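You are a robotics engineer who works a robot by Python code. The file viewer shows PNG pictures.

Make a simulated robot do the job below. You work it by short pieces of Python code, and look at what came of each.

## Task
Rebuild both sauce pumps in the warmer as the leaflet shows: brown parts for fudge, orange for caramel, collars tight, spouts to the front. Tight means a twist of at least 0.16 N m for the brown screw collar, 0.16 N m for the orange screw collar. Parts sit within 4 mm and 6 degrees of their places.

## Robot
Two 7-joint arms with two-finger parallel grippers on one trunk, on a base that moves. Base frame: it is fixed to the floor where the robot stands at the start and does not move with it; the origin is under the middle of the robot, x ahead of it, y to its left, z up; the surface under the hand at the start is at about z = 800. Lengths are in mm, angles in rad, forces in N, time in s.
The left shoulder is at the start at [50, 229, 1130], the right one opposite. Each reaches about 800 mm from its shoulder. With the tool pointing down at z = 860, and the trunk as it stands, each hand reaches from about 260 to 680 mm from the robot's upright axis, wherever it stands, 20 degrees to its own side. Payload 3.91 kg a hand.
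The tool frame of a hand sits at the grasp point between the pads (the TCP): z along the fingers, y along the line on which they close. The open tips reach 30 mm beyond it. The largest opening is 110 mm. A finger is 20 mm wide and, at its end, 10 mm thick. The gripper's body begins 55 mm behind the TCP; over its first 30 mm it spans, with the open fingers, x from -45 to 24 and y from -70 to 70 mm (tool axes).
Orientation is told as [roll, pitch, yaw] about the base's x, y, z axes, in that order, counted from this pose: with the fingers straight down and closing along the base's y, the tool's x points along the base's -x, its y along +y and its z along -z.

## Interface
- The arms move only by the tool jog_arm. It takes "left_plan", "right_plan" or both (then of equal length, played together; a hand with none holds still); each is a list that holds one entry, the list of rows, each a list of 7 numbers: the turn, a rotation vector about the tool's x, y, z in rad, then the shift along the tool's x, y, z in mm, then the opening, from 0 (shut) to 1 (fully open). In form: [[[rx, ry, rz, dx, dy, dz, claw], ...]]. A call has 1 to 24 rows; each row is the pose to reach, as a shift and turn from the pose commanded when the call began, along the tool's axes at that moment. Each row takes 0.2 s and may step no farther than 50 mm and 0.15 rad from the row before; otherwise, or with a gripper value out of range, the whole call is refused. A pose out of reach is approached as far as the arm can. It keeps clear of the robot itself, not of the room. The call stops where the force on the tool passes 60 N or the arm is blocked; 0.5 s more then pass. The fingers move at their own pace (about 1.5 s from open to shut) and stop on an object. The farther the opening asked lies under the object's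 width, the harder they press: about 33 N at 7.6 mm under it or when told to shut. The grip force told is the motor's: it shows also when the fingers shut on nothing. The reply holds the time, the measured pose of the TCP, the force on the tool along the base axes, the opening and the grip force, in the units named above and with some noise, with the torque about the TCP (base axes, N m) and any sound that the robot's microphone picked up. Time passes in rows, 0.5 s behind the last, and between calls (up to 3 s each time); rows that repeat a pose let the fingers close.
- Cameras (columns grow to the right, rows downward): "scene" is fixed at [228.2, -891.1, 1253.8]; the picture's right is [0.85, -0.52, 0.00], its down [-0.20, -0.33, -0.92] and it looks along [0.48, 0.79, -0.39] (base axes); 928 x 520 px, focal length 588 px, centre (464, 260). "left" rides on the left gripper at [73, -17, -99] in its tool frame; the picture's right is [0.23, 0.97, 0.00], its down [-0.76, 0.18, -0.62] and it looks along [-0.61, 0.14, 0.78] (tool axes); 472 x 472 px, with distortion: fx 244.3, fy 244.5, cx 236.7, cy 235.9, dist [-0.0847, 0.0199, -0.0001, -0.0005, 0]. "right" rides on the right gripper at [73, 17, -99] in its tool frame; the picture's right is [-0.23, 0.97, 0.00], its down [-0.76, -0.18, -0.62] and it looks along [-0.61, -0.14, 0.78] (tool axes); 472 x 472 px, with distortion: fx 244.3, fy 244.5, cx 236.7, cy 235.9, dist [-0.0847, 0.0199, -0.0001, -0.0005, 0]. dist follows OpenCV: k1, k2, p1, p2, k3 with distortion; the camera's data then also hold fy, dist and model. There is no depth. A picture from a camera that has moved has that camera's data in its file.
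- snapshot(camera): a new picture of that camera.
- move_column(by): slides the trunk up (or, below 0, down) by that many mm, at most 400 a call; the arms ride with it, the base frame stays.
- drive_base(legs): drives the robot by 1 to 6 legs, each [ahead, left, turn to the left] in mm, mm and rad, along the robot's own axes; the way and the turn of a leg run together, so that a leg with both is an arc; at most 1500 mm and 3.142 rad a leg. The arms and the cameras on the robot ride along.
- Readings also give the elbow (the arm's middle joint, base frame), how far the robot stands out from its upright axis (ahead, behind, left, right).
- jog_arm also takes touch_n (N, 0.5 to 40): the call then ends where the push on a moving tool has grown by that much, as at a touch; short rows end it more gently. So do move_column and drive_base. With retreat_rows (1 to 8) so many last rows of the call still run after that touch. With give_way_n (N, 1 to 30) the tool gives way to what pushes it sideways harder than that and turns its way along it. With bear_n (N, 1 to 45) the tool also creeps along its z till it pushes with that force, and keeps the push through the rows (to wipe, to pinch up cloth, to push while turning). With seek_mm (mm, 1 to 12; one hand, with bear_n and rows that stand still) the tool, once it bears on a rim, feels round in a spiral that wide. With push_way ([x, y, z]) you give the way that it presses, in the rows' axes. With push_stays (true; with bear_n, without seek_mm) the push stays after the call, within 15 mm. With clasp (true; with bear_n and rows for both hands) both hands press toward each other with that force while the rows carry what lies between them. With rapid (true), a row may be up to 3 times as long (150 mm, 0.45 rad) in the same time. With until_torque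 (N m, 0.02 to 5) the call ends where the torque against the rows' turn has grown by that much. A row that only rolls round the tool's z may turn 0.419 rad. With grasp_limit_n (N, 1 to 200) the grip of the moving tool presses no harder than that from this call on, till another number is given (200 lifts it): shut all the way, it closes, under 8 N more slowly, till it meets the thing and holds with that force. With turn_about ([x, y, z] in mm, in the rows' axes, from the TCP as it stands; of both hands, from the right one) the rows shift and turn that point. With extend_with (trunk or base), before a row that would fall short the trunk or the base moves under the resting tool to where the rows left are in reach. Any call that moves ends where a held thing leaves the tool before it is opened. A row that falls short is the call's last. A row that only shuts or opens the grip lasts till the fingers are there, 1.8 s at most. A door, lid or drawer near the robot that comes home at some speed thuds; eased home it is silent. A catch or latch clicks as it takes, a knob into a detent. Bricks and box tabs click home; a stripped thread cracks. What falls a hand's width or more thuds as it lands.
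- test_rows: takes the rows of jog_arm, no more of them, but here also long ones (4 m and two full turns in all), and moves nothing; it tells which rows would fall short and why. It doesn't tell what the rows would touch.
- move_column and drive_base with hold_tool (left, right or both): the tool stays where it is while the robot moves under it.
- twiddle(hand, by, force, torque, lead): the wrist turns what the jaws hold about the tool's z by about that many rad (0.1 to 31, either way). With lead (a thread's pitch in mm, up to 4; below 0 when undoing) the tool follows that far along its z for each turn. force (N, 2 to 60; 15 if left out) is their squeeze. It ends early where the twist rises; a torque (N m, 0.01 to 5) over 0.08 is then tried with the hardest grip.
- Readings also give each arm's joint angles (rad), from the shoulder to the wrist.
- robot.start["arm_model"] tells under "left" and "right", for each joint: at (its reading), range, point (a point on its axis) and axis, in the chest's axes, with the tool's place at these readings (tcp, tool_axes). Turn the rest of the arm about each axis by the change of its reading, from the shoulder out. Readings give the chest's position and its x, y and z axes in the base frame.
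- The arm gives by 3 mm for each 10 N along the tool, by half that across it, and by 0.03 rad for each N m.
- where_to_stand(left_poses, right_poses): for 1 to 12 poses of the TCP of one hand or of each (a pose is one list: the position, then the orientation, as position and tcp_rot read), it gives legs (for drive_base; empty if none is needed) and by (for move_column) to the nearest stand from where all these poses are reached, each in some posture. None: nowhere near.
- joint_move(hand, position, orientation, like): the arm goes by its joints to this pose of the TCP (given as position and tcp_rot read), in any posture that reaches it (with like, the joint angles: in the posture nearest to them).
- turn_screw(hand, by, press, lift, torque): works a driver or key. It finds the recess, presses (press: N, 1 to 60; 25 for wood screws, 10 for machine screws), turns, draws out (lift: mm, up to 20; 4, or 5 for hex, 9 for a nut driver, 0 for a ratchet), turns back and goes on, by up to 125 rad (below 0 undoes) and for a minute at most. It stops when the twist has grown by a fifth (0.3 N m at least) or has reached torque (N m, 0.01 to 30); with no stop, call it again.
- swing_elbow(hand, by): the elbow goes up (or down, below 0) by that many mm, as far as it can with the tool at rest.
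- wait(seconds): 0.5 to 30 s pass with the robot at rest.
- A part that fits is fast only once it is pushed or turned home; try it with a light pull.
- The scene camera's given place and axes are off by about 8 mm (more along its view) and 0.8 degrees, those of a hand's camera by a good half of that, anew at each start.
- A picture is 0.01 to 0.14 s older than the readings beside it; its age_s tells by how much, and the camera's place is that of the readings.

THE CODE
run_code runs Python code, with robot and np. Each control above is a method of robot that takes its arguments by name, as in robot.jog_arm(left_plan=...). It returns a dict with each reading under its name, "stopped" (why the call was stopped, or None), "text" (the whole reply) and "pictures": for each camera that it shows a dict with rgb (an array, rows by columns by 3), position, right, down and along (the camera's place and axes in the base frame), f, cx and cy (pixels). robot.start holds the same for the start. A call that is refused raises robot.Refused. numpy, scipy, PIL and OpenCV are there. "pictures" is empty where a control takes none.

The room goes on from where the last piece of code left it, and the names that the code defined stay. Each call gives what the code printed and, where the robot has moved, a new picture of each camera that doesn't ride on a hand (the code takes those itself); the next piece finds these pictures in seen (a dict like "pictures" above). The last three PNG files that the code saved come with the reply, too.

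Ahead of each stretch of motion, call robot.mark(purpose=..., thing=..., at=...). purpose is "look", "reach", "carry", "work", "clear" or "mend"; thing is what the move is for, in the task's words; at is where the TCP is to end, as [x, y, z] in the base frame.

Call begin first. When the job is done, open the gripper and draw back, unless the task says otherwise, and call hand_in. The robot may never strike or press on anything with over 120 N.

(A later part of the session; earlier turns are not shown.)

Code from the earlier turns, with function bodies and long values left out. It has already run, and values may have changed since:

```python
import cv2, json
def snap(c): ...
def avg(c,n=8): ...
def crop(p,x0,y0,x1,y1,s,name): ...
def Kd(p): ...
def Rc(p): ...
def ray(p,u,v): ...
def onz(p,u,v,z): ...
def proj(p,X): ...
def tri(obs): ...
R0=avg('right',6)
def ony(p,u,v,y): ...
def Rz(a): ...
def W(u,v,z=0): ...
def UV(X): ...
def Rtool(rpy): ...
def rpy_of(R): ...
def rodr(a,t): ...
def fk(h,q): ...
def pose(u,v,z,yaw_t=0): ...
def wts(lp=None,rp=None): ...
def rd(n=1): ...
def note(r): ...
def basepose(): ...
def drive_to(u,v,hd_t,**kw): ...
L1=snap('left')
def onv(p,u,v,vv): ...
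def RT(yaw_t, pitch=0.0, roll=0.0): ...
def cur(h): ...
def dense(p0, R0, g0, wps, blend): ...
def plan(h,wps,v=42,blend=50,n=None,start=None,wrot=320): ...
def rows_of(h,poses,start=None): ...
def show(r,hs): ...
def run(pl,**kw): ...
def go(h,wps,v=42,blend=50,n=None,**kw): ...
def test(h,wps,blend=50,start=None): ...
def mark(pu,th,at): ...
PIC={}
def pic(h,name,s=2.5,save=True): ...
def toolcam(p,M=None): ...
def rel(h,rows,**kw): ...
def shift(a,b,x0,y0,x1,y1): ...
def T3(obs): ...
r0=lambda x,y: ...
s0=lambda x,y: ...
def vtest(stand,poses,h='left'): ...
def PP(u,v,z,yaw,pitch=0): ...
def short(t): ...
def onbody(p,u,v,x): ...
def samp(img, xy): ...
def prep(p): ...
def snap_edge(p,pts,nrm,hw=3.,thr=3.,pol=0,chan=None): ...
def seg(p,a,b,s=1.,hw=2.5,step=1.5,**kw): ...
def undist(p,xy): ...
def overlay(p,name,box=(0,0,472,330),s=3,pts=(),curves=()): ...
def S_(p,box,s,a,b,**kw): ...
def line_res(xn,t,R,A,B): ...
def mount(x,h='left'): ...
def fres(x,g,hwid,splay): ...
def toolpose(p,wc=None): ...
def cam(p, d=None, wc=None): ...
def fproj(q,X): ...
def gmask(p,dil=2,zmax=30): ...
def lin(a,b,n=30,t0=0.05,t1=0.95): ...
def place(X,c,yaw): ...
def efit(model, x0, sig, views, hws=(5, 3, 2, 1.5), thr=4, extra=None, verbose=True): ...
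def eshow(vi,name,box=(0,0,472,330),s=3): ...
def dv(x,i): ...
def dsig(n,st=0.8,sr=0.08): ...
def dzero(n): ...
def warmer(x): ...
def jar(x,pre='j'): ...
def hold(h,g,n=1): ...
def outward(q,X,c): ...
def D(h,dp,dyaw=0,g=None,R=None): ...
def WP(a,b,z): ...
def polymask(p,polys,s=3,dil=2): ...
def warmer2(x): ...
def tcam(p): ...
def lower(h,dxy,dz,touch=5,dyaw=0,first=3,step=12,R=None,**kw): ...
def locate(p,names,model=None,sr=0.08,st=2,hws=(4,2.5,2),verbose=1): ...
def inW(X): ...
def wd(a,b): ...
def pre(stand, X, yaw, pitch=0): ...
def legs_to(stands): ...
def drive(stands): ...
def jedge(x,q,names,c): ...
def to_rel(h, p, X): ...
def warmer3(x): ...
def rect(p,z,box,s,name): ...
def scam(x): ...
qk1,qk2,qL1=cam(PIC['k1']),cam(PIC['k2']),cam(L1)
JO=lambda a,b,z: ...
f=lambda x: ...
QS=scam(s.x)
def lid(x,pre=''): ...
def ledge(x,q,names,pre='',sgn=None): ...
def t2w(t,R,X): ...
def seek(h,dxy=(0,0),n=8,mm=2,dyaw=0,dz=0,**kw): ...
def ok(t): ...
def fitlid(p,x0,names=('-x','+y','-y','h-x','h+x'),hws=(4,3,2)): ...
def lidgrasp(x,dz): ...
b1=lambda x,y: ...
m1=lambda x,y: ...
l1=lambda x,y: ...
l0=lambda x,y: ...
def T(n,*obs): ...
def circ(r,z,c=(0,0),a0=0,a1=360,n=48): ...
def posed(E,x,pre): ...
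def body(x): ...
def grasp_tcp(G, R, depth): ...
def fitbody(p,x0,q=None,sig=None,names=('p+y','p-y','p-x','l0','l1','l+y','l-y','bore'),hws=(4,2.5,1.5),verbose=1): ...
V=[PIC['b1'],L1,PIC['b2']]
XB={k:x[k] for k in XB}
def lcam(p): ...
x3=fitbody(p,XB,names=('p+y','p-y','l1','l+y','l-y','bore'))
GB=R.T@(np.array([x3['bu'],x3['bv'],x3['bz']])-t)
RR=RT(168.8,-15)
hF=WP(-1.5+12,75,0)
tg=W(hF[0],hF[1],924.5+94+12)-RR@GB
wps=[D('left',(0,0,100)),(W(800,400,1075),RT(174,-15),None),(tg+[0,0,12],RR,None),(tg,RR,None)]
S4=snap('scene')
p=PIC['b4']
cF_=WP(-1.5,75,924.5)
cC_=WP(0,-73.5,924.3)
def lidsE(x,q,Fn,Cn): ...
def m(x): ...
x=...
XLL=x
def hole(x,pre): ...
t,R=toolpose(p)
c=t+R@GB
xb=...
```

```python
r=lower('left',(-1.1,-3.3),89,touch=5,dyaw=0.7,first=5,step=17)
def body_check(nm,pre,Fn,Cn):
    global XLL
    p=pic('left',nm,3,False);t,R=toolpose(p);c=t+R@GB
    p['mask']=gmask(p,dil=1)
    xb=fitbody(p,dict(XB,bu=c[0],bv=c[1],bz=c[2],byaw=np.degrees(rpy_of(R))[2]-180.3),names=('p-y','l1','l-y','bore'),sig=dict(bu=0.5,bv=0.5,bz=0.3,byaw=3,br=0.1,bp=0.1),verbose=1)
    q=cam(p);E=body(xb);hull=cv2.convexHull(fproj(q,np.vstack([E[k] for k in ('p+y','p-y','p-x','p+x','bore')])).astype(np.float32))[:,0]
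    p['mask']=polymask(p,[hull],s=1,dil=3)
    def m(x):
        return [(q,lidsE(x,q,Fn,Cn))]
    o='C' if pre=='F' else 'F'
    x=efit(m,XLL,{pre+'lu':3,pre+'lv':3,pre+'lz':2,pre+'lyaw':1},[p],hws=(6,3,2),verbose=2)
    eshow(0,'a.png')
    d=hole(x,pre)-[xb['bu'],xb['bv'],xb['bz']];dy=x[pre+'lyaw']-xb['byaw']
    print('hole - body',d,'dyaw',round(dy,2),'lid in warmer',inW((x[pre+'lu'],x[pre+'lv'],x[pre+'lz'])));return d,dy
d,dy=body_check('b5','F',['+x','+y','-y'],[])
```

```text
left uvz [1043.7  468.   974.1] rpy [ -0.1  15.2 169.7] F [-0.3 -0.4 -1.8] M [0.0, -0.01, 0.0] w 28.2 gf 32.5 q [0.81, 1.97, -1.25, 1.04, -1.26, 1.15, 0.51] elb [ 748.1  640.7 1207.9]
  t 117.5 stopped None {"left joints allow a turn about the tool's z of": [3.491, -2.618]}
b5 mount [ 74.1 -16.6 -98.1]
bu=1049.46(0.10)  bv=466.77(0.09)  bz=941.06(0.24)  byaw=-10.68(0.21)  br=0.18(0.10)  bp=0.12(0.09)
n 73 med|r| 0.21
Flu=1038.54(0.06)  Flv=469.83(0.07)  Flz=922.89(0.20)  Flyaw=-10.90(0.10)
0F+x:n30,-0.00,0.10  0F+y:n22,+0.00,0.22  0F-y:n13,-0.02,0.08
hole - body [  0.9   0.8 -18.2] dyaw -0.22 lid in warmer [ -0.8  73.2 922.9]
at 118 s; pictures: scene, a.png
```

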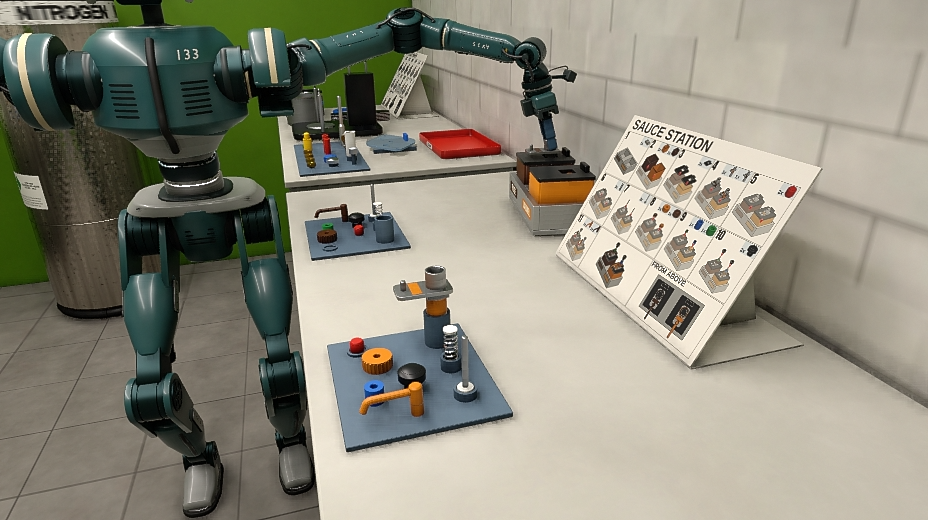

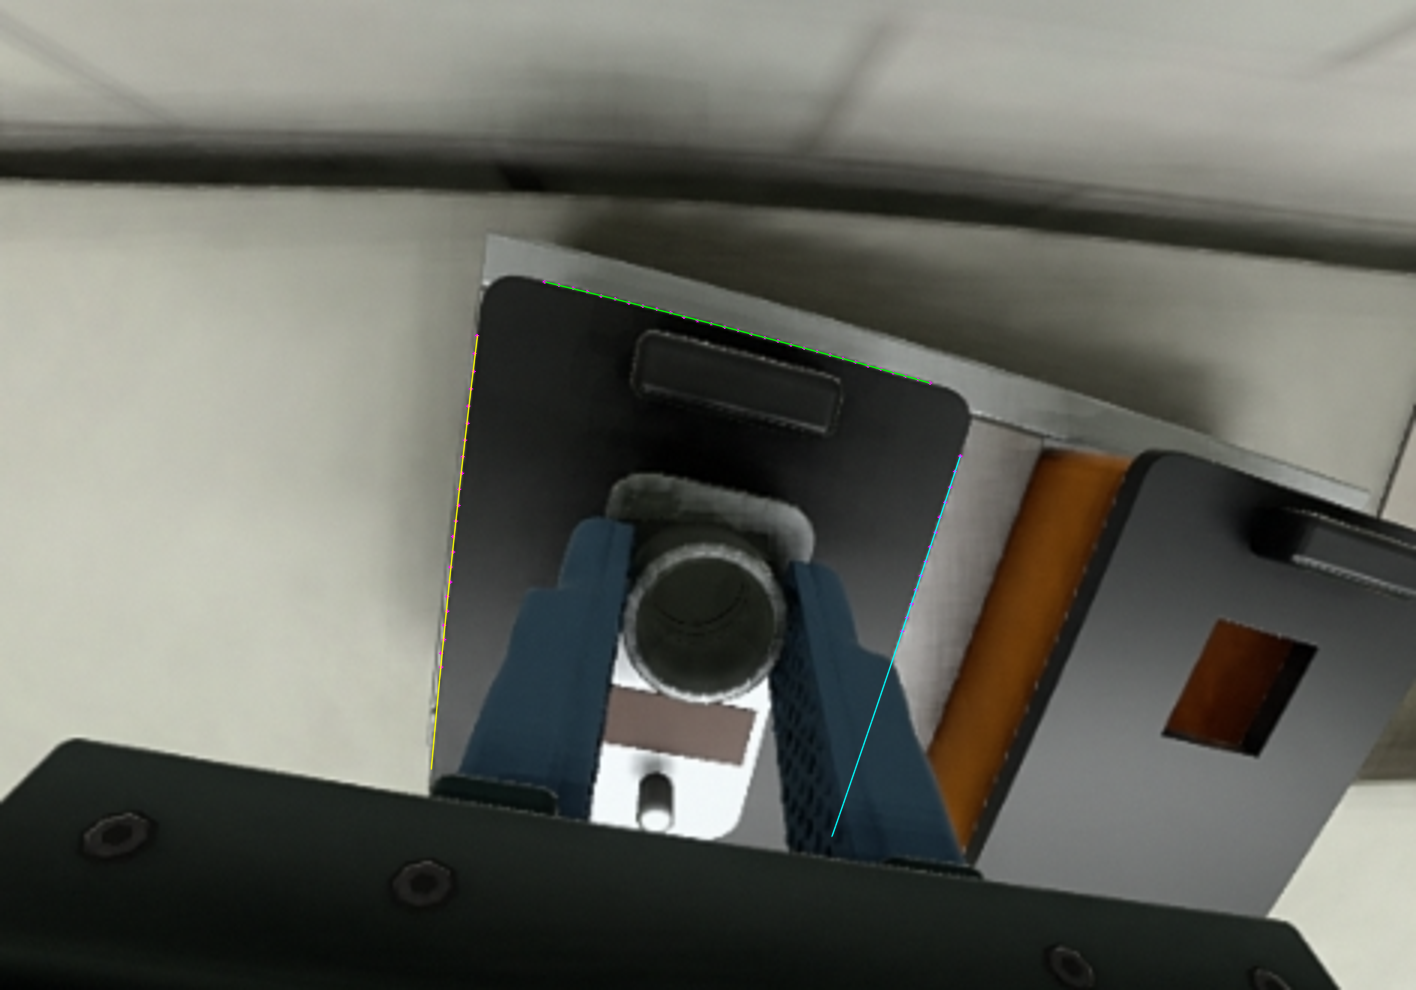

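```python
r=lower('left',d[:2],18,touch=6,dyaw=dy,first=2,step=8)
d,dy=body_check('b6','F',['+x','+y','-y'],[])
```

```text
left uvz [1045.3  469.5  965.2] rpy [  0.   15.3 169.7] F [-0.5 -0.   0.3] M [-0.02, -0.04, 0.01] w 28.2 gf 32.7 q [0.82, 1.96, -1.29, 1.04, -1.25, 1.12, 0.51] elb [ 750.8  639.8 1206.5]
  t 119.0 stopped stopped in row 3 (left hand): the force on the tool changed by as much as was asked; the commanded pose now lies on the row's line, as far along as the tool got {"left joints allow a turn about the tool's z of": [3.491, -2.618], 'stopped in row 3 (left hand)': "the force on the tool changed by as much as was asked; the commanded pose now lies on the row's line, as far along as the tool got"}
b6 mount [ 72.2 -16.1 -97. ]
bu=1050.45(0.10)  bv=468.37(0.09)  bz=931.48(0.24)  byaw=-10.83(0.21)  br=0.17(0.10)  bp=0.17(0.09)
n 73 med|r| 0.2
Flu=1038.20(0.05)  Flv=470.51(0.08)  Flz=923.68(0.18)  Flyaw=-11.01(0.10)
0F+x:n30,-0.00,0.12  0F+y:n21,+0.06,0.47  0F-y:n13,+0.01,0.08
hole - body [-0.5 -0.1 -7.8] dyaw -0.18 lid in warmer [ -1.3  73.8 923.7]
at 119 s; pictures: scene, a.png
```

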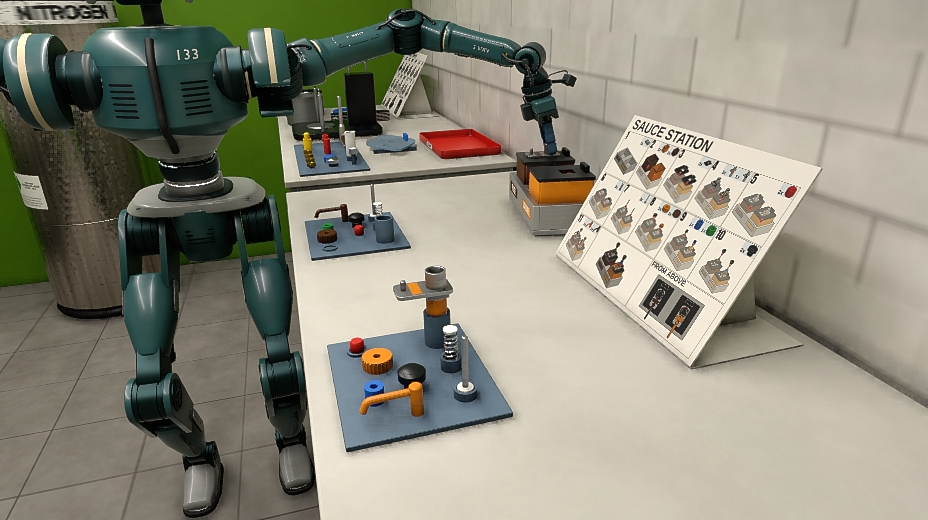

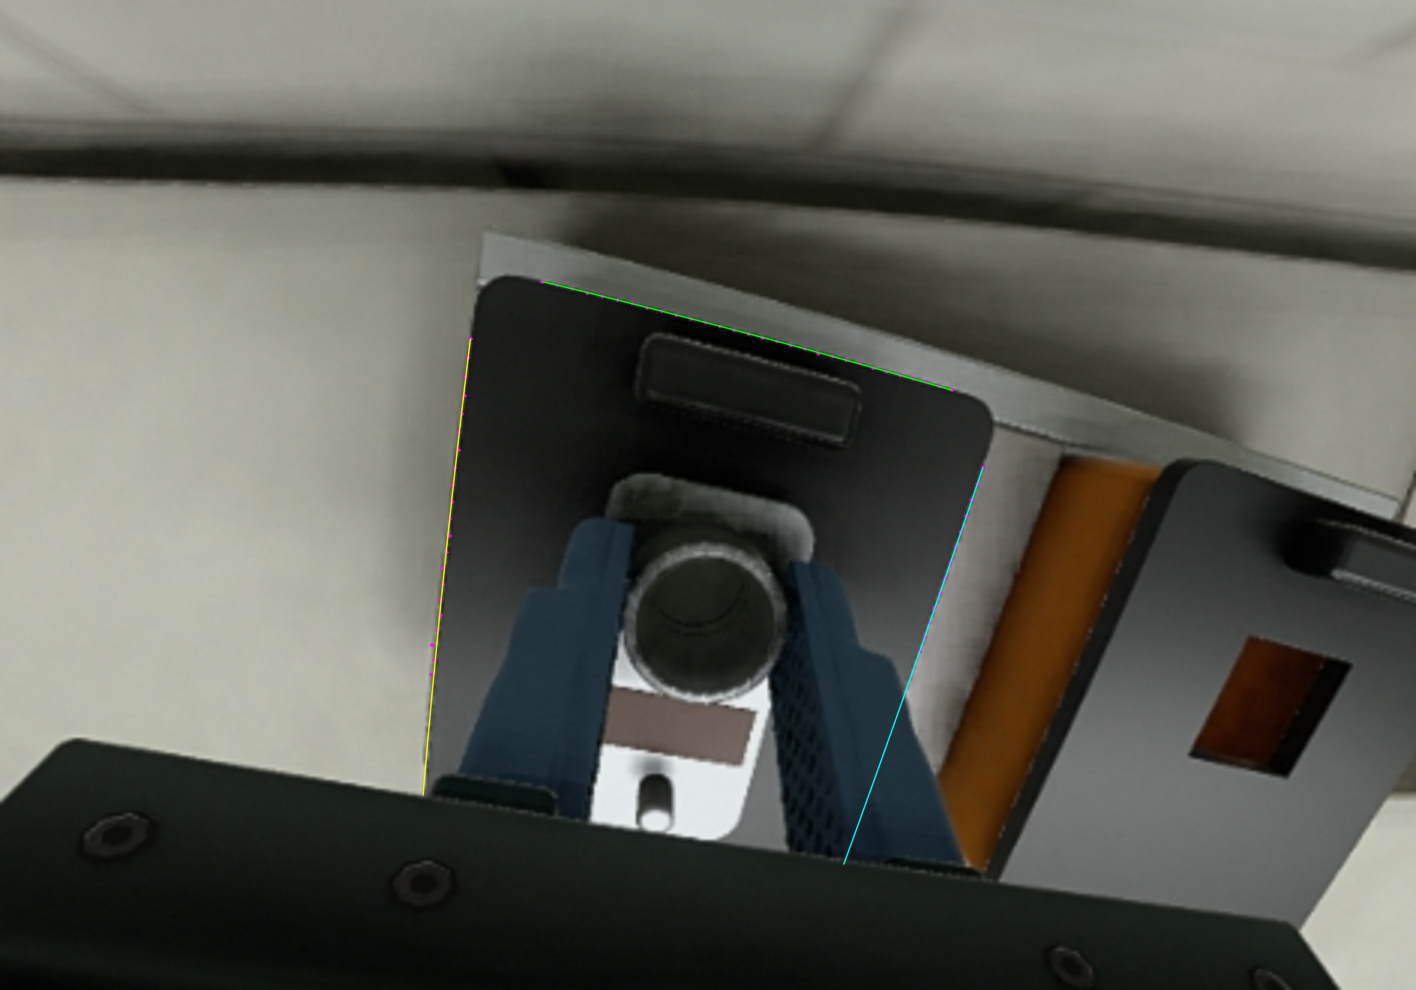

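```python
S4=snap('scene');crop(S4,515,135,580,175,20,'b.png')
```

```text
at 119 s; pictures: b.png
```

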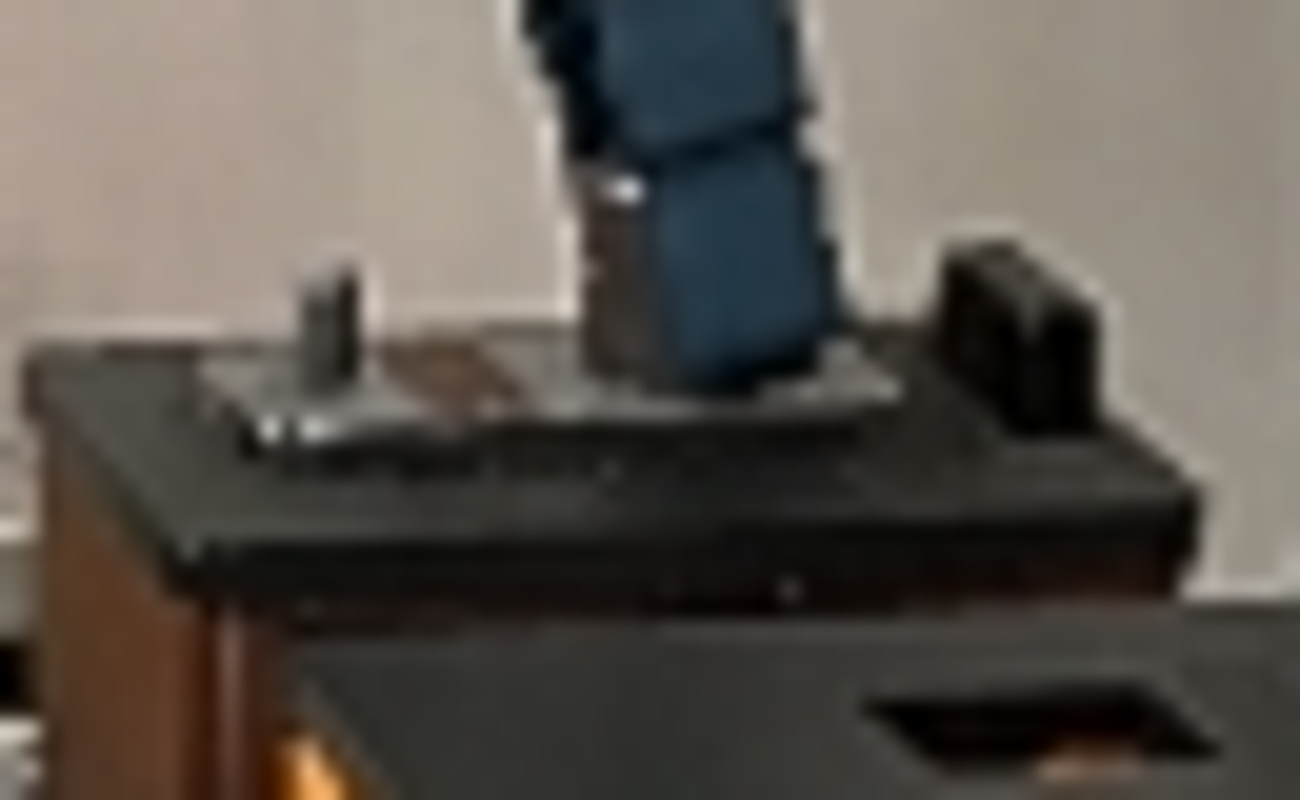

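```python
SA=(224,235,-90)
mark('clear','brown pump body',W(1040,469,1010))
r=rel('left',[[0,0,0,0,0,0,0.5]])
p=pic('left','b7',3)
pp,RR=pre(SA,(614,-82,1000),180,-15);print(UV(pp))
wps=[D('left',(-8,0,50),g=0.55),(W(800,370,1015),RT(175,-15),0.55),(pp,RR,0.55)]
mark('reach','orange pump body',W(615,-82,933))
t=test('left',wps,blend=(25,80))
if t['text'].startswith('every'):
    r=go('left',wps,blend=(25,80))
    r=drive([SA])
    p=pic('left','c1',3)
```

```text
left uvz [1045.3  469.6  965.2] rpy [  0.   15.3 169.7] F [-0.7  0.2  0.3] M [0.01, 0.01, 0.03] w 55.5 gf 0.1 q [0.82, 1.96, -1.29, 1.04, -1.25, 1.12, 0.51] elb [ 750.8  639.8 1206.5]
  t 119.7 stopped None {'left_mean force': [-0.2, 0.08, 0.0], 'right_mean force': [-0.14, 0.1, -0.15], "left joints allow a turn about the tool's z of": [3.491, -2.618]}
b7 mount [ 72.3 -16.2 -97. ]
[ 616.5  304.3 1000. ]
14 every row is in reach
left uvz [616.7 304.7 998.2] rpy [  0.1  14.6 179.8] F [-0.4 -0.1  0. ] M [-0.01, 0.02, 0.04] w 60.4 gf 0.0 q [-0.07, 1.99, 0.07, 2.27, -1.44, 1.47, 2.29] elb [ 735.2  540.8 1259. ]
  t 122.9 stopped None {"left joints allow a turn about the tool's z of": [5.236, -0.698]}
legs [[387.51, -2.31, 0.0]] stand [ 222.6  229.5 1131.3] -90.3
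left uvz [612.  -88.6 998.7] rpy [ -0.2  14.6 179.7] F [-0.7 -0.7  0.7] M [-0.03, -0.02, 0.0] w 60.4 gf 0.0 q [-0.08, 1.99, 0.08, 2.26, -1.44, 1.46, 2.29] elb [ 734.7  145.8 1256.9]
  t 125.6 stopped None {}
c1 mount [ 72.8 -16.9 -97.7]
at 126 s; pictures: scene, b7.png, c1.png
```

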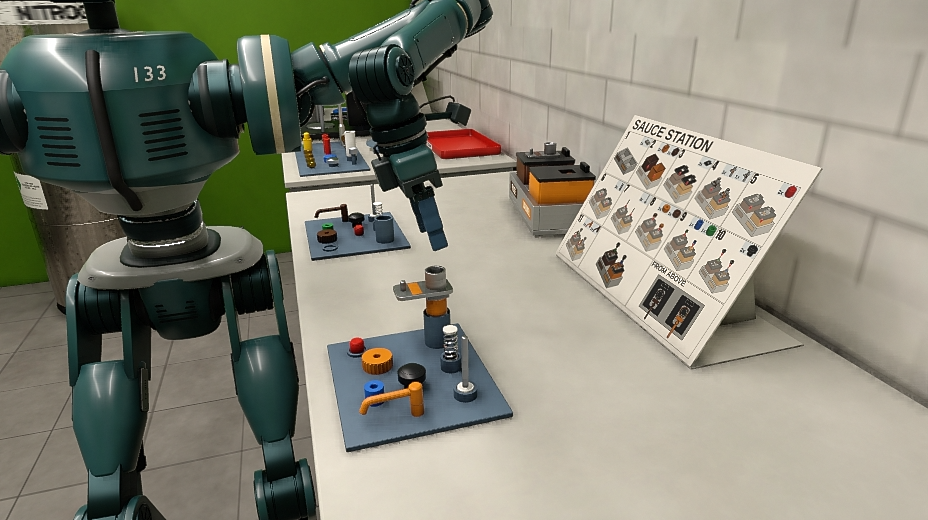

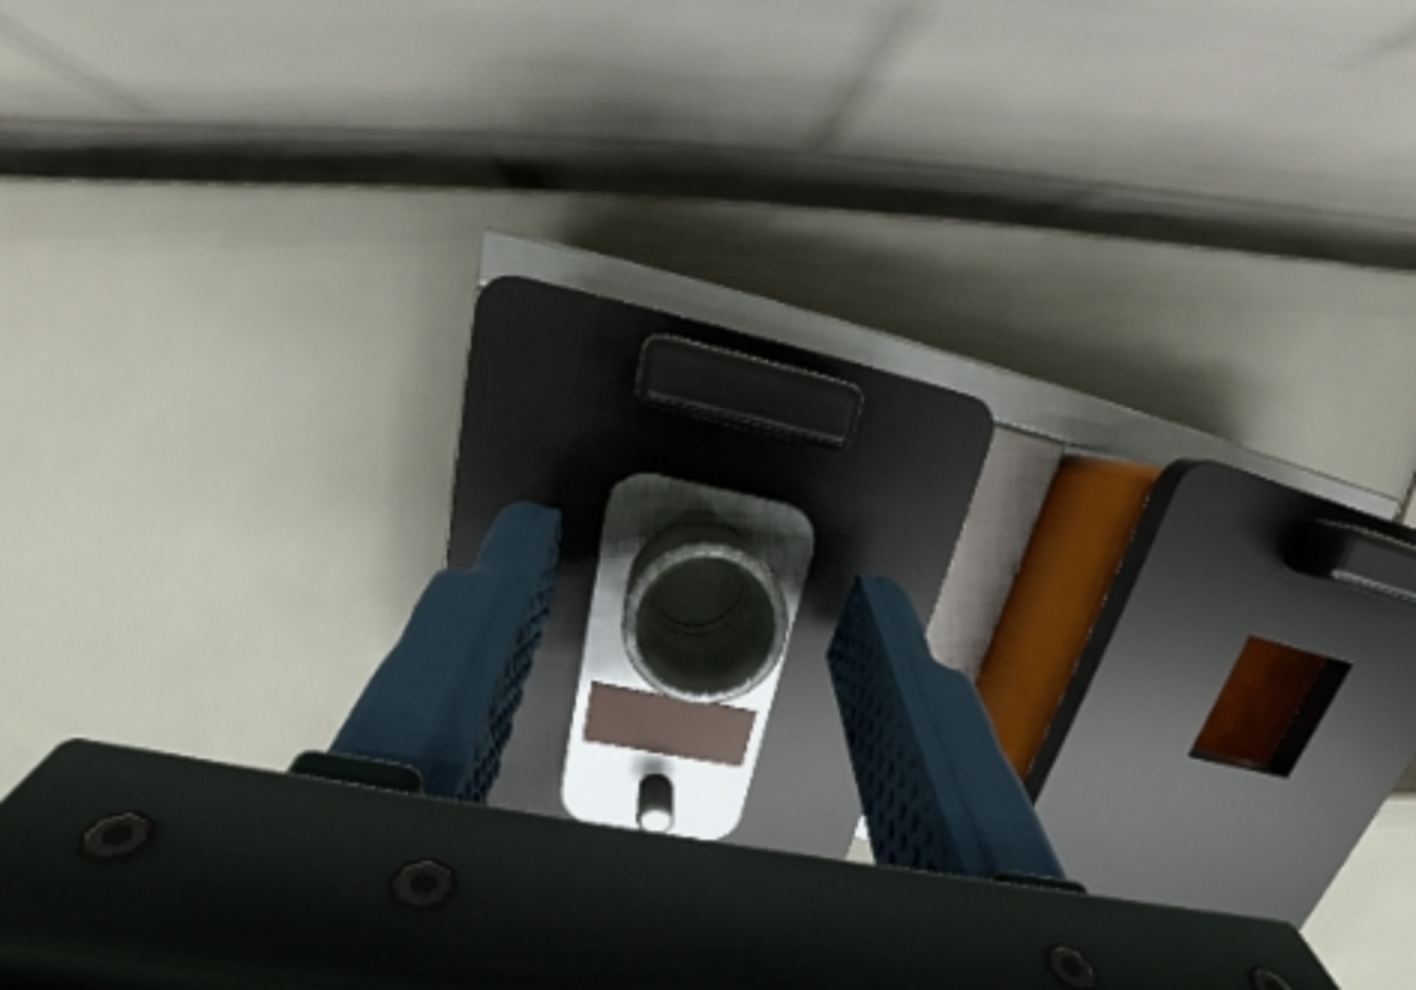

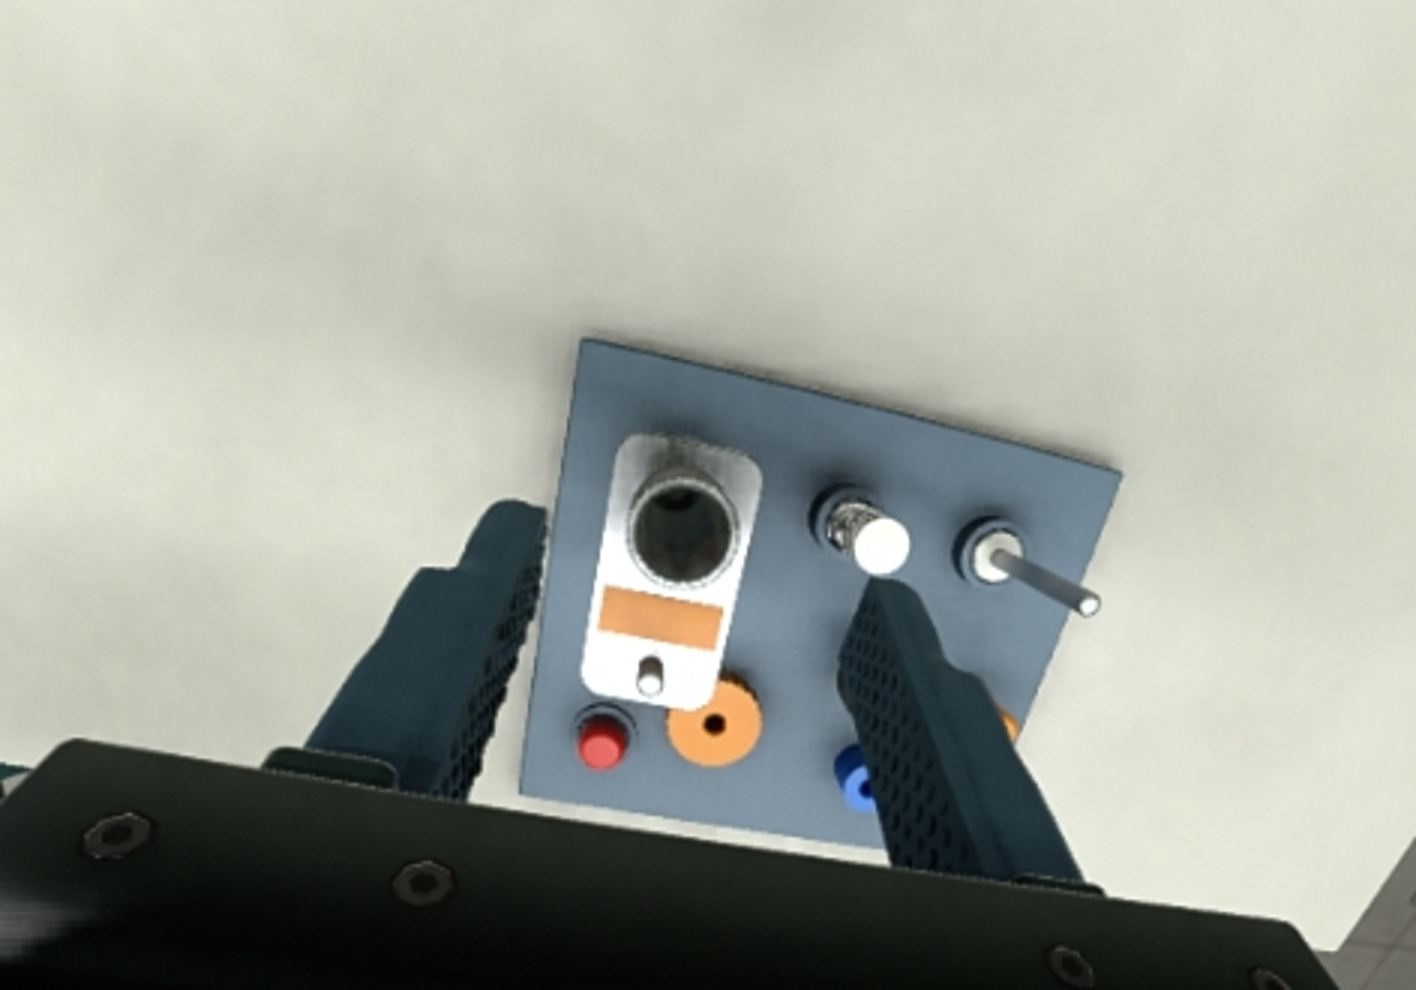

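```python
qc=cam(PIC['c1']);c1=lambda x,y:(qc,x/3,y/3);k1=lambda x,y:(qk1,x/3,y/3);k2=lambda x,y:(qk2,x/3,y/3)
OP={}
OP['spring']=T('spring',c1(882,546),k1(1207,684));OP['rod']=T('rod',c1(1088,604),k1(1383,581),k2(1399,803));OP['collar']=T('collar',c1(714,723),k1(1250,736),k2(1256,881))
OP['valve']=T('valve',c1(601,748),k1(1217,802));OP['spacer']=T('spacer',c1(866,790),k1(1398,636));OP['knob']=T('knob',k1(1312,625),k2(1315,786),(QS,310+510/5,250+603/5))
OP['spout']=T('spout',(QS,310+528/5,250+680/5),(R0 and dict(R0,position=UV(R0['position']),right=UV(R0['right']),down=UV(R0['down']),along=UV(R0['along'])),90+592/5,120+453/5))
p=PIC['c1'];c=onz(qc,683/3,530/3,922.8)
x=fitbody(p,dict(XB,bu=c[0],bv=c[1],bz=899.2,byaw=0,br=0,bp=0),sig=dict(bu=3,bv=3,bz=1,byaw=3,br=0.3,bp=0.3),verbose=1)
RR=RT(180+x['byaw'],-15)
G=np.array([x['bu'],x['bv'],x['bz']+14.5])
tg=to_rel('left',p,grasp_tcp(G,RR,19.6));mark('reach','orange pump body',tg)
r=run({'left':plan('left',[(tg+[0,0,30],RR,0.5),(tg,RR,0.5)],v=20,blend=10)})
p=pic('left','c2',3,False)
x=fitbody(p,x,names=('p+y','p-y','l1','l+y','l-y','bore'),sig=dict(bu=3,bv=3,bz=3,byaw=3,br=0.3,bp=0.3));eshow(0,'a.png',(120,100,380,300),4)
t,R=toolpose(p);g=R.T@(np.array([x['bu'],x['bv'],x['bz']+14.5])-t);print('G in tool',g)
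```

```text
spring [ 620.4 -157.2  865. ] 1.0
rod [ 620.5 -221.7  891. ] 1.2
collar [ 526.2 -122.5  822.4] 1.0
valve [503.4 -76.5 818.5] 1.0
spacer [ 507.9 -196.6  825. ] 0.5
knob [ 560.4 -186.2  831. ] 1.4
spout [ 552.2 -235.1  842.9] 1.1
bu=620.71(0.12)  bv=-85.75(0.07)  bz=898.69(0.41)  byaw=-0.12(0.15)  br=-0.04(0.19)  bp=0.15(0.17)
n 180 med|r| 0.11
left uvz [612.7 -85.8 933.6] rpy [  0.   15.  179.6] F [ 0.6 -0.3 -0.1] M [-0.01, 0.02, 0.01] w 55.5 gf 0.0 q [-0.27, 1.95, 0.04, 2.29, -1.64, 1.34, 2.39] elb [ 738.8  125.2 1235.9]
  t 127.3 stopped None {"left joints allow a turn about the tool's z of": [5.411, -0.524]}
c2 mount [ 74.2 -15.2 -96.7]
bu=619.42(0.12)  bv=-85.97(0.07)  bz=900.14(0.28)  byaw=-0.27(0.15)  br=0.07(0.17)  bp=0.13(0.16)
n 143 med|r| 0.17
G in tool [ 0.9 -0.8 18.9]
at 127 s; pictures: scene, a.png
```

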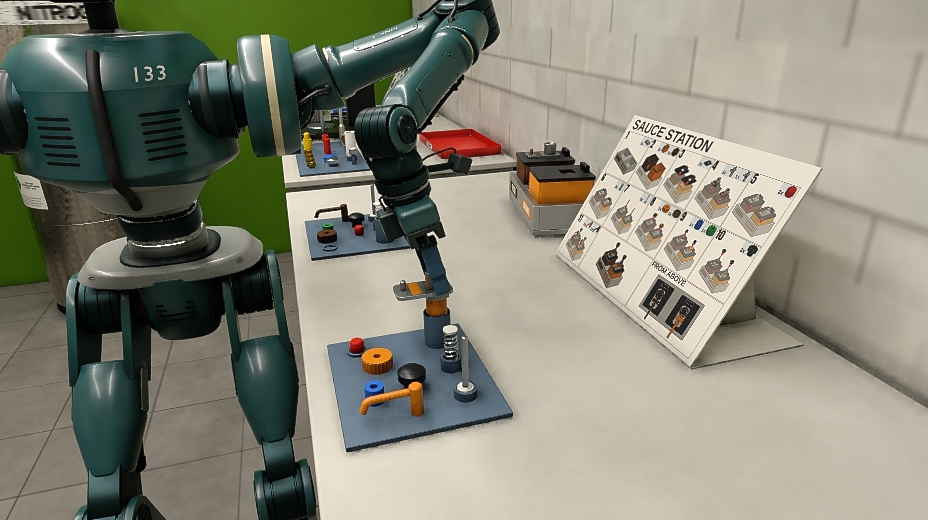

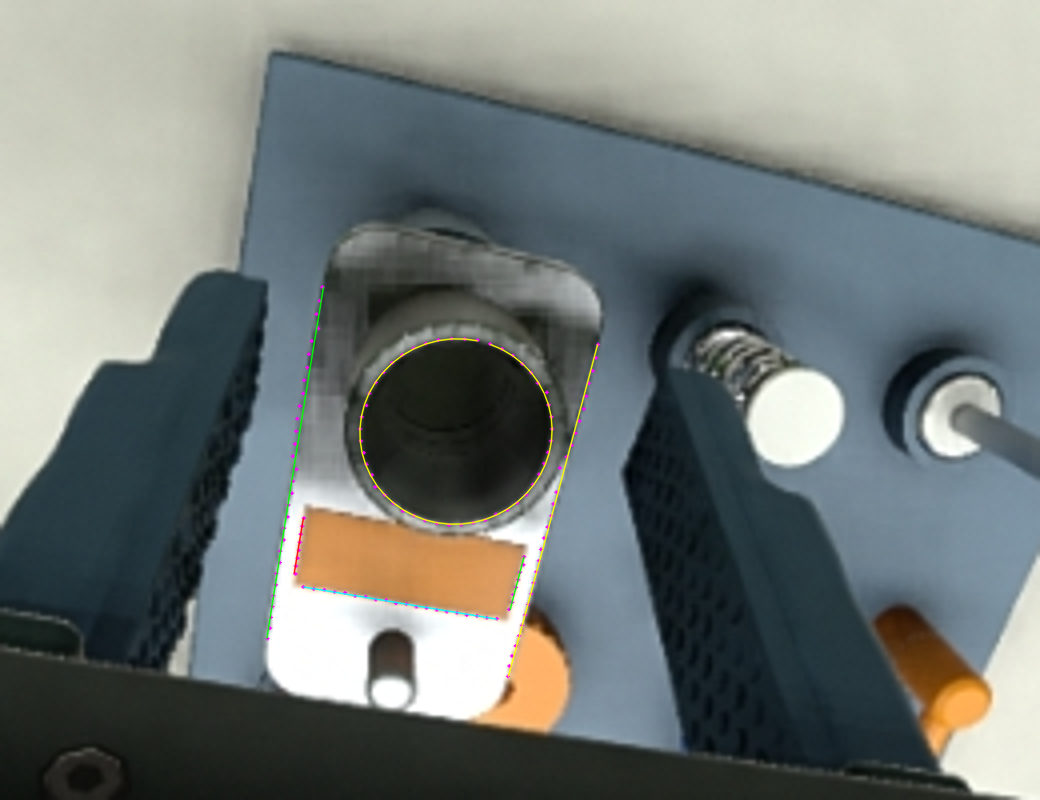

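```python
r=rel('left',[[0,0,0,0.5,-0.7,-0.3,0.42],[0,0,0,0.5,-0.7,-0.3,0.0]])
p=pic('left','c3',3,False);p['mask']=gmask(p,dil=1)
x3=fitbody(p,x,names=('p-y','l1','l-y','bore'),sig=dict(bu=1,bv=1,bz=0.5,byaw=3,br=0.2,bp=0.2))
t,R=toolpose(p);GB=R.T@(np.array([x3['bu'],x3['bv'],x3['bz']])-t);print('plate centre in tool',GB)
RR=RT(168.6,-15)
hC=hole(XLL,'C');print(hC);tg=W(hC[0],hC[1],923.5+94+12)-RR@GB
wps=[D('left',(0,0,100)),(W(820,250,1075),RT(172,-15),None),(tg+[0,0,12],RR,None),(tg,RR,None)]
t=test('left',wps,blend=(30,100,10))
if t['text'].startswith('every') and 26<r['left_gripper_width']<31:
    mark('carry','orange pump body',W(hC[0],hC[1],930.5)-RR@GB)
    r=go('left',wps,v=42,blend=(30,100,10))
    d,dy=body_check('c4','C',['+x','+y','-y'],[]) if False else (None,None)
    p=pic('left','c4',3)
```

```text
left uvz [614.9 -86.8 933.2] rpy [  0.   15.  179.6] F [-0.5 -1.2  0. ] M [-0.01, 0.03, -0.02] w 28.4 gf 32.9 q [-0.26, 1.95, 0.03, 2.29, -1.64, 1.34, 2.38] elb [ 741.   128.9 1238.2]
  t 128.6 stopped None {"left joints allow a turn about the tool's z of": [5.236, -0.524]}
c3 mount [ 72.1 -18.  -98.1]
bu=620.29(0.13)  bv=-86.12(0.10)  bz=899.92(0.32)  byaw=-0.43(0.22)  br=0.04(0.18)  bp=0.09(0.14)
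n 73 med|r| 0.12
plate centre in tool [-3.  -0.2 33.1]
[1023.4  322.6  923.1]
19 left hand would fall short: row 11, 12, 13, 14, 15 (row 11: joint 2, 6 at its end (1 is at the shoulder); short by 6.0 mm and 0.0 rad; another posture of the arm reaches the last pose; with extend_with the robot looks for a place from which the rows are in reach)
at 129 s; pictures: scene
```

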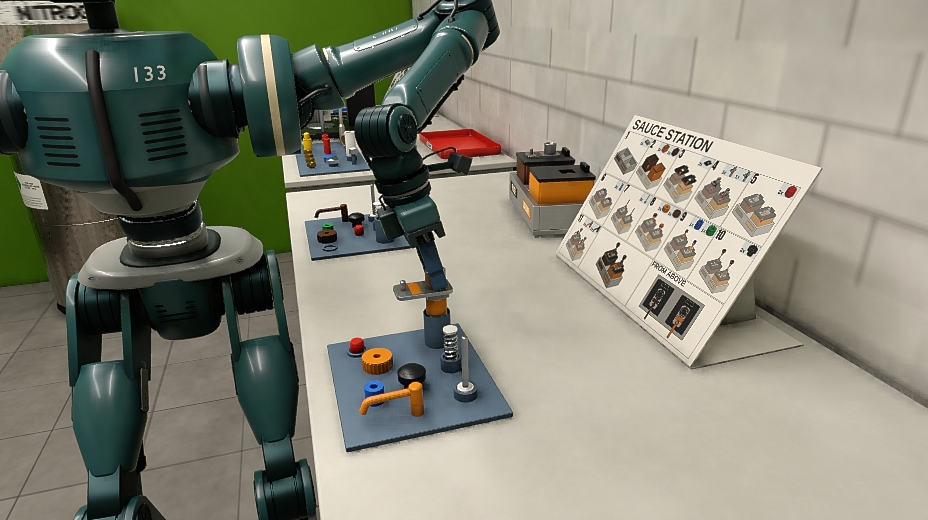

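```python
for via in [(900,170),(925,200),(940,180)]:
    wps=[D('left',(0,0,100)),(W(*via,1072),RT(172,-15),None),(tg+[0,0,12],RR,None),(tg,RR,None)]
    t=test('left',wps,blend=(30,100,10))
    if t['text'].startswith('every'): break
if t['text'].startswith('every'):
    mark('carry','orange pump body',W(hC[0],hC[1],930.5)-RR@GB)
    r=go('left',wps,v=42,blend=(30,100,10))
    d,dy=body_check('c4','C',['+x','+y','-y'],[])
```

```text
19 every row is in reach
left uvz [1018.5  326.  1061.6] rpy [  0.1  15.1 169.1] F [ 0.1  0.  -1.6] M [0.01, 0.0, 0.01] w 28.4 gf 32.8 q [1.36, 2.38, -1.26, 1.0, -1.54, 1.52, 0.04] elb [ 681.5  382.7 1177.9]
  t 132.9 stopped None {"left joints allow a turn about the tool's z of": [2.967, -2.967]}
c4 mount [ 72.4 -16.9 -97.9]
bu=1023.85(0.10)  bv=324.88(0.08)  bz=1028.17(0.24)  byaw=-11.24(0.20)  br=0.16(0.10)  bp=0.17(0.09)
n 73 med|r| 0.18
Clu=1011.61(3.00)  Clv=324.97(3.00)  Clz=923.09(2.00)  Clyaw=-11.49(1.00)
0F+x:n30,+1.18,0.13  0F+y:n30,+0.62,0.14  0F-y:n14,+0.58,0.62
hole - body [  -0.5   -2.3 -105.1] dyaw -0.26 lid in warmer [  0.9 -74.1 923.1]
at 133 s; pictures: scene, a.png
```

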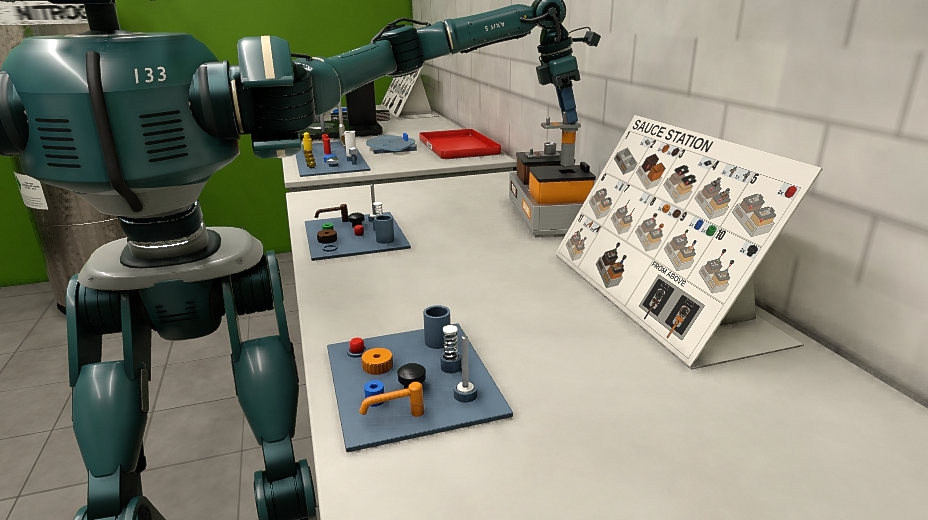

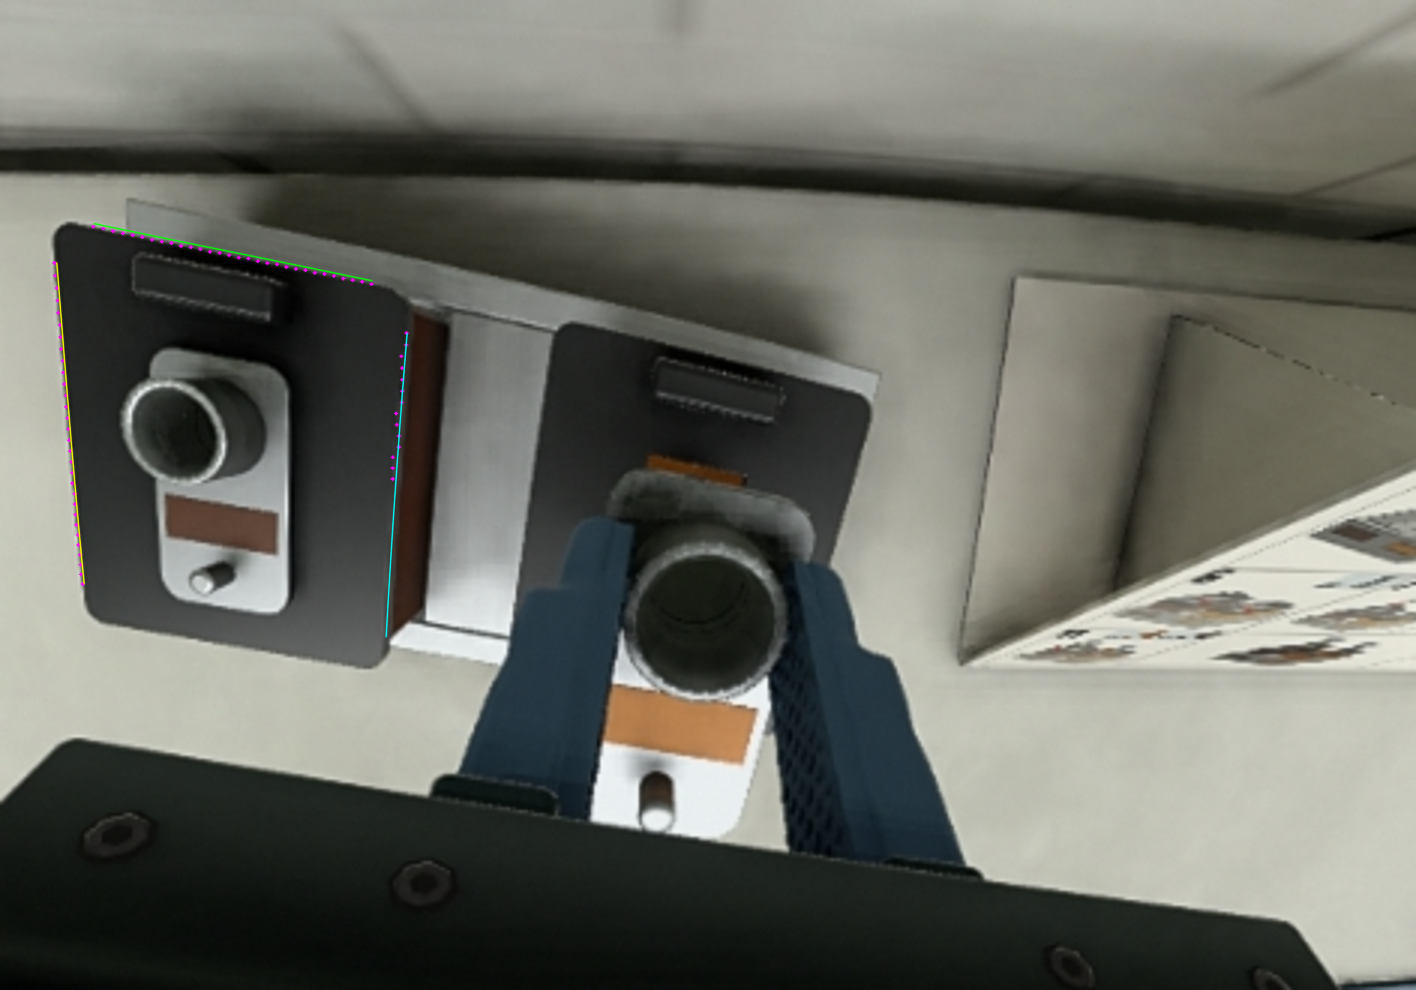

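```python
def lidsE(x,q,Fn,Cn,sF=None,sC=None):
    E={'F'+k:v for k,v in ledge(x,q,Fn,'F',sgn=sF).items()};E.update({'C'+k:v for k,v in ledge(x,q,Cn,'C',sgn=sC).items()});return E
d,dy=body_check('c4','C',[],['+x','+y','-y'])
V=[PIC['b7'],dict(PIC['c4'],mask=gmask(PIC['c4']))]
def m(x):
    E=body(x); o=lambda ks:{k:((E[k],dict(pol=1)) if k=='bore' else E[k]) for k in ks};qs=[cam(v,dv(x,i)) for i,v in enumerate(V)]
    return [(qs[0],{**o(['p+y','p-y','p+x','l1','l+y','l-y','bore']),**lidsE(x,qs[0],['+x','+y','-y'],[])}),(qs[1],{**o(['p+x','p-x','l0','l1','l+y','l-y','bore']),**lidsE(x,qs[1],['+x','+y','-x'],[])})]
x=efit(m,dict(XB,**XLL,**dzero(2))|dict(bu=1050.3,bv=468.3,bz=930,byaw=-11,br=0,bp=0,Flu=1038.3,Flv=470.4,Flz=923.5),dict(bu=3,bv=3,bz=4,byaw=3,br=0.3,bp=0.3,pw=4,pf=4,pb=4,lbw=4,lb0=4,lb1=4,ri=2,nh=4,Flu=3,Flv=3,Flz=3,Flyaw=1,**dsig(2,1.0)),V,hws=(3,2,1.5),verbose=2)
eshow(1,'b.png',(0,60,160,240),6)
```

```text
c4 mount [ 72.4 -16.9 -97.9]
bu=1023.85(0.10)  bv=324.88(0.09)  bz=1028.17(0.24)  byaw=-11.23(0.20)  br=0.16(0.10)  bp=0.17(0.09)
n 73 med|r| 0.19
Clu=1011.86(0.09)  Clv=325.34(0.11)  Clz=923.12(0.45)  Clyaw=-11.45(0.16)
0C+x:n30,+0.02,0.11  0C+y:n19,-0.01,0.09  0C-y:n12,+0.01,0.07
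hole - body [  -0.2   -1.9 -105.1] dyaw -0.22 lid in warmer [  1.1 -73.7 923.1]
bu=1050.15(0.69)  bv=468.51(0.69)  bz=929.89(0.78)  byaw=-10.46(0.13)  br=0.17(0.16)  bp=0.05(0.27)  pw=41.40(0.13)  pf=57.36(0.26)  pb=21.41(0.13)  lbw=36.07(0.16)  lb0=22.59(0.18)  lb1=36.56(0.19)  ri=12.32(0.05)  nh=23.45(0.31)  Flu=1038.36(0.68)  Flv=470.50(0.69)  Flz=923.33(0.70)  Flyaw=-10.92(0.10)  d0x=0.17(0.68)  d0y=0.01(0.69)  d0z=-0.24(0.70)  d0a=-0.01(0.08)  d0b=-0.00(0.08)  d0c=0.01(0.07)  d1x=-0.16(0.69)  d1y=-0.05(0.69)  d1z=0.26(0.70)  d1a=0.00(0.08)  d1b=0.01(0.07)  d1c=-0.01(0.07)
0p+y:n30,-0.00,0.23  0p-y:n30,-0.00,0.13  0p+x:n16,+0.06,0.13  0l1:n20,+0.00,0.16  0l+y:n8,+0.06,0.14  0l-y:n8,-0.06,0.12  0bore:n48,-0.10,0.31  0F+x:n30,+0.01,0.10  0F+y:n12,-0.03,0.28  0F-y:n10,-0.01,0.06  1p+x:n16,-0.05,0.14  1p-x:n16,+0.00,0.11  1l0:n20,+0.01,0.13  1l1:n20,+0.01,0.12  1l+y:n8,-0.12,0.13  1l-y:n8,+0.04,0.10  1bore:n48,+0.13,0.29  1F+x:n30,+0.00,0.13  1F+y:n30,-0.01,0.12  1F-x:n30,-0.02,0.13
at 133 s; pictures: a.png, b.png
```

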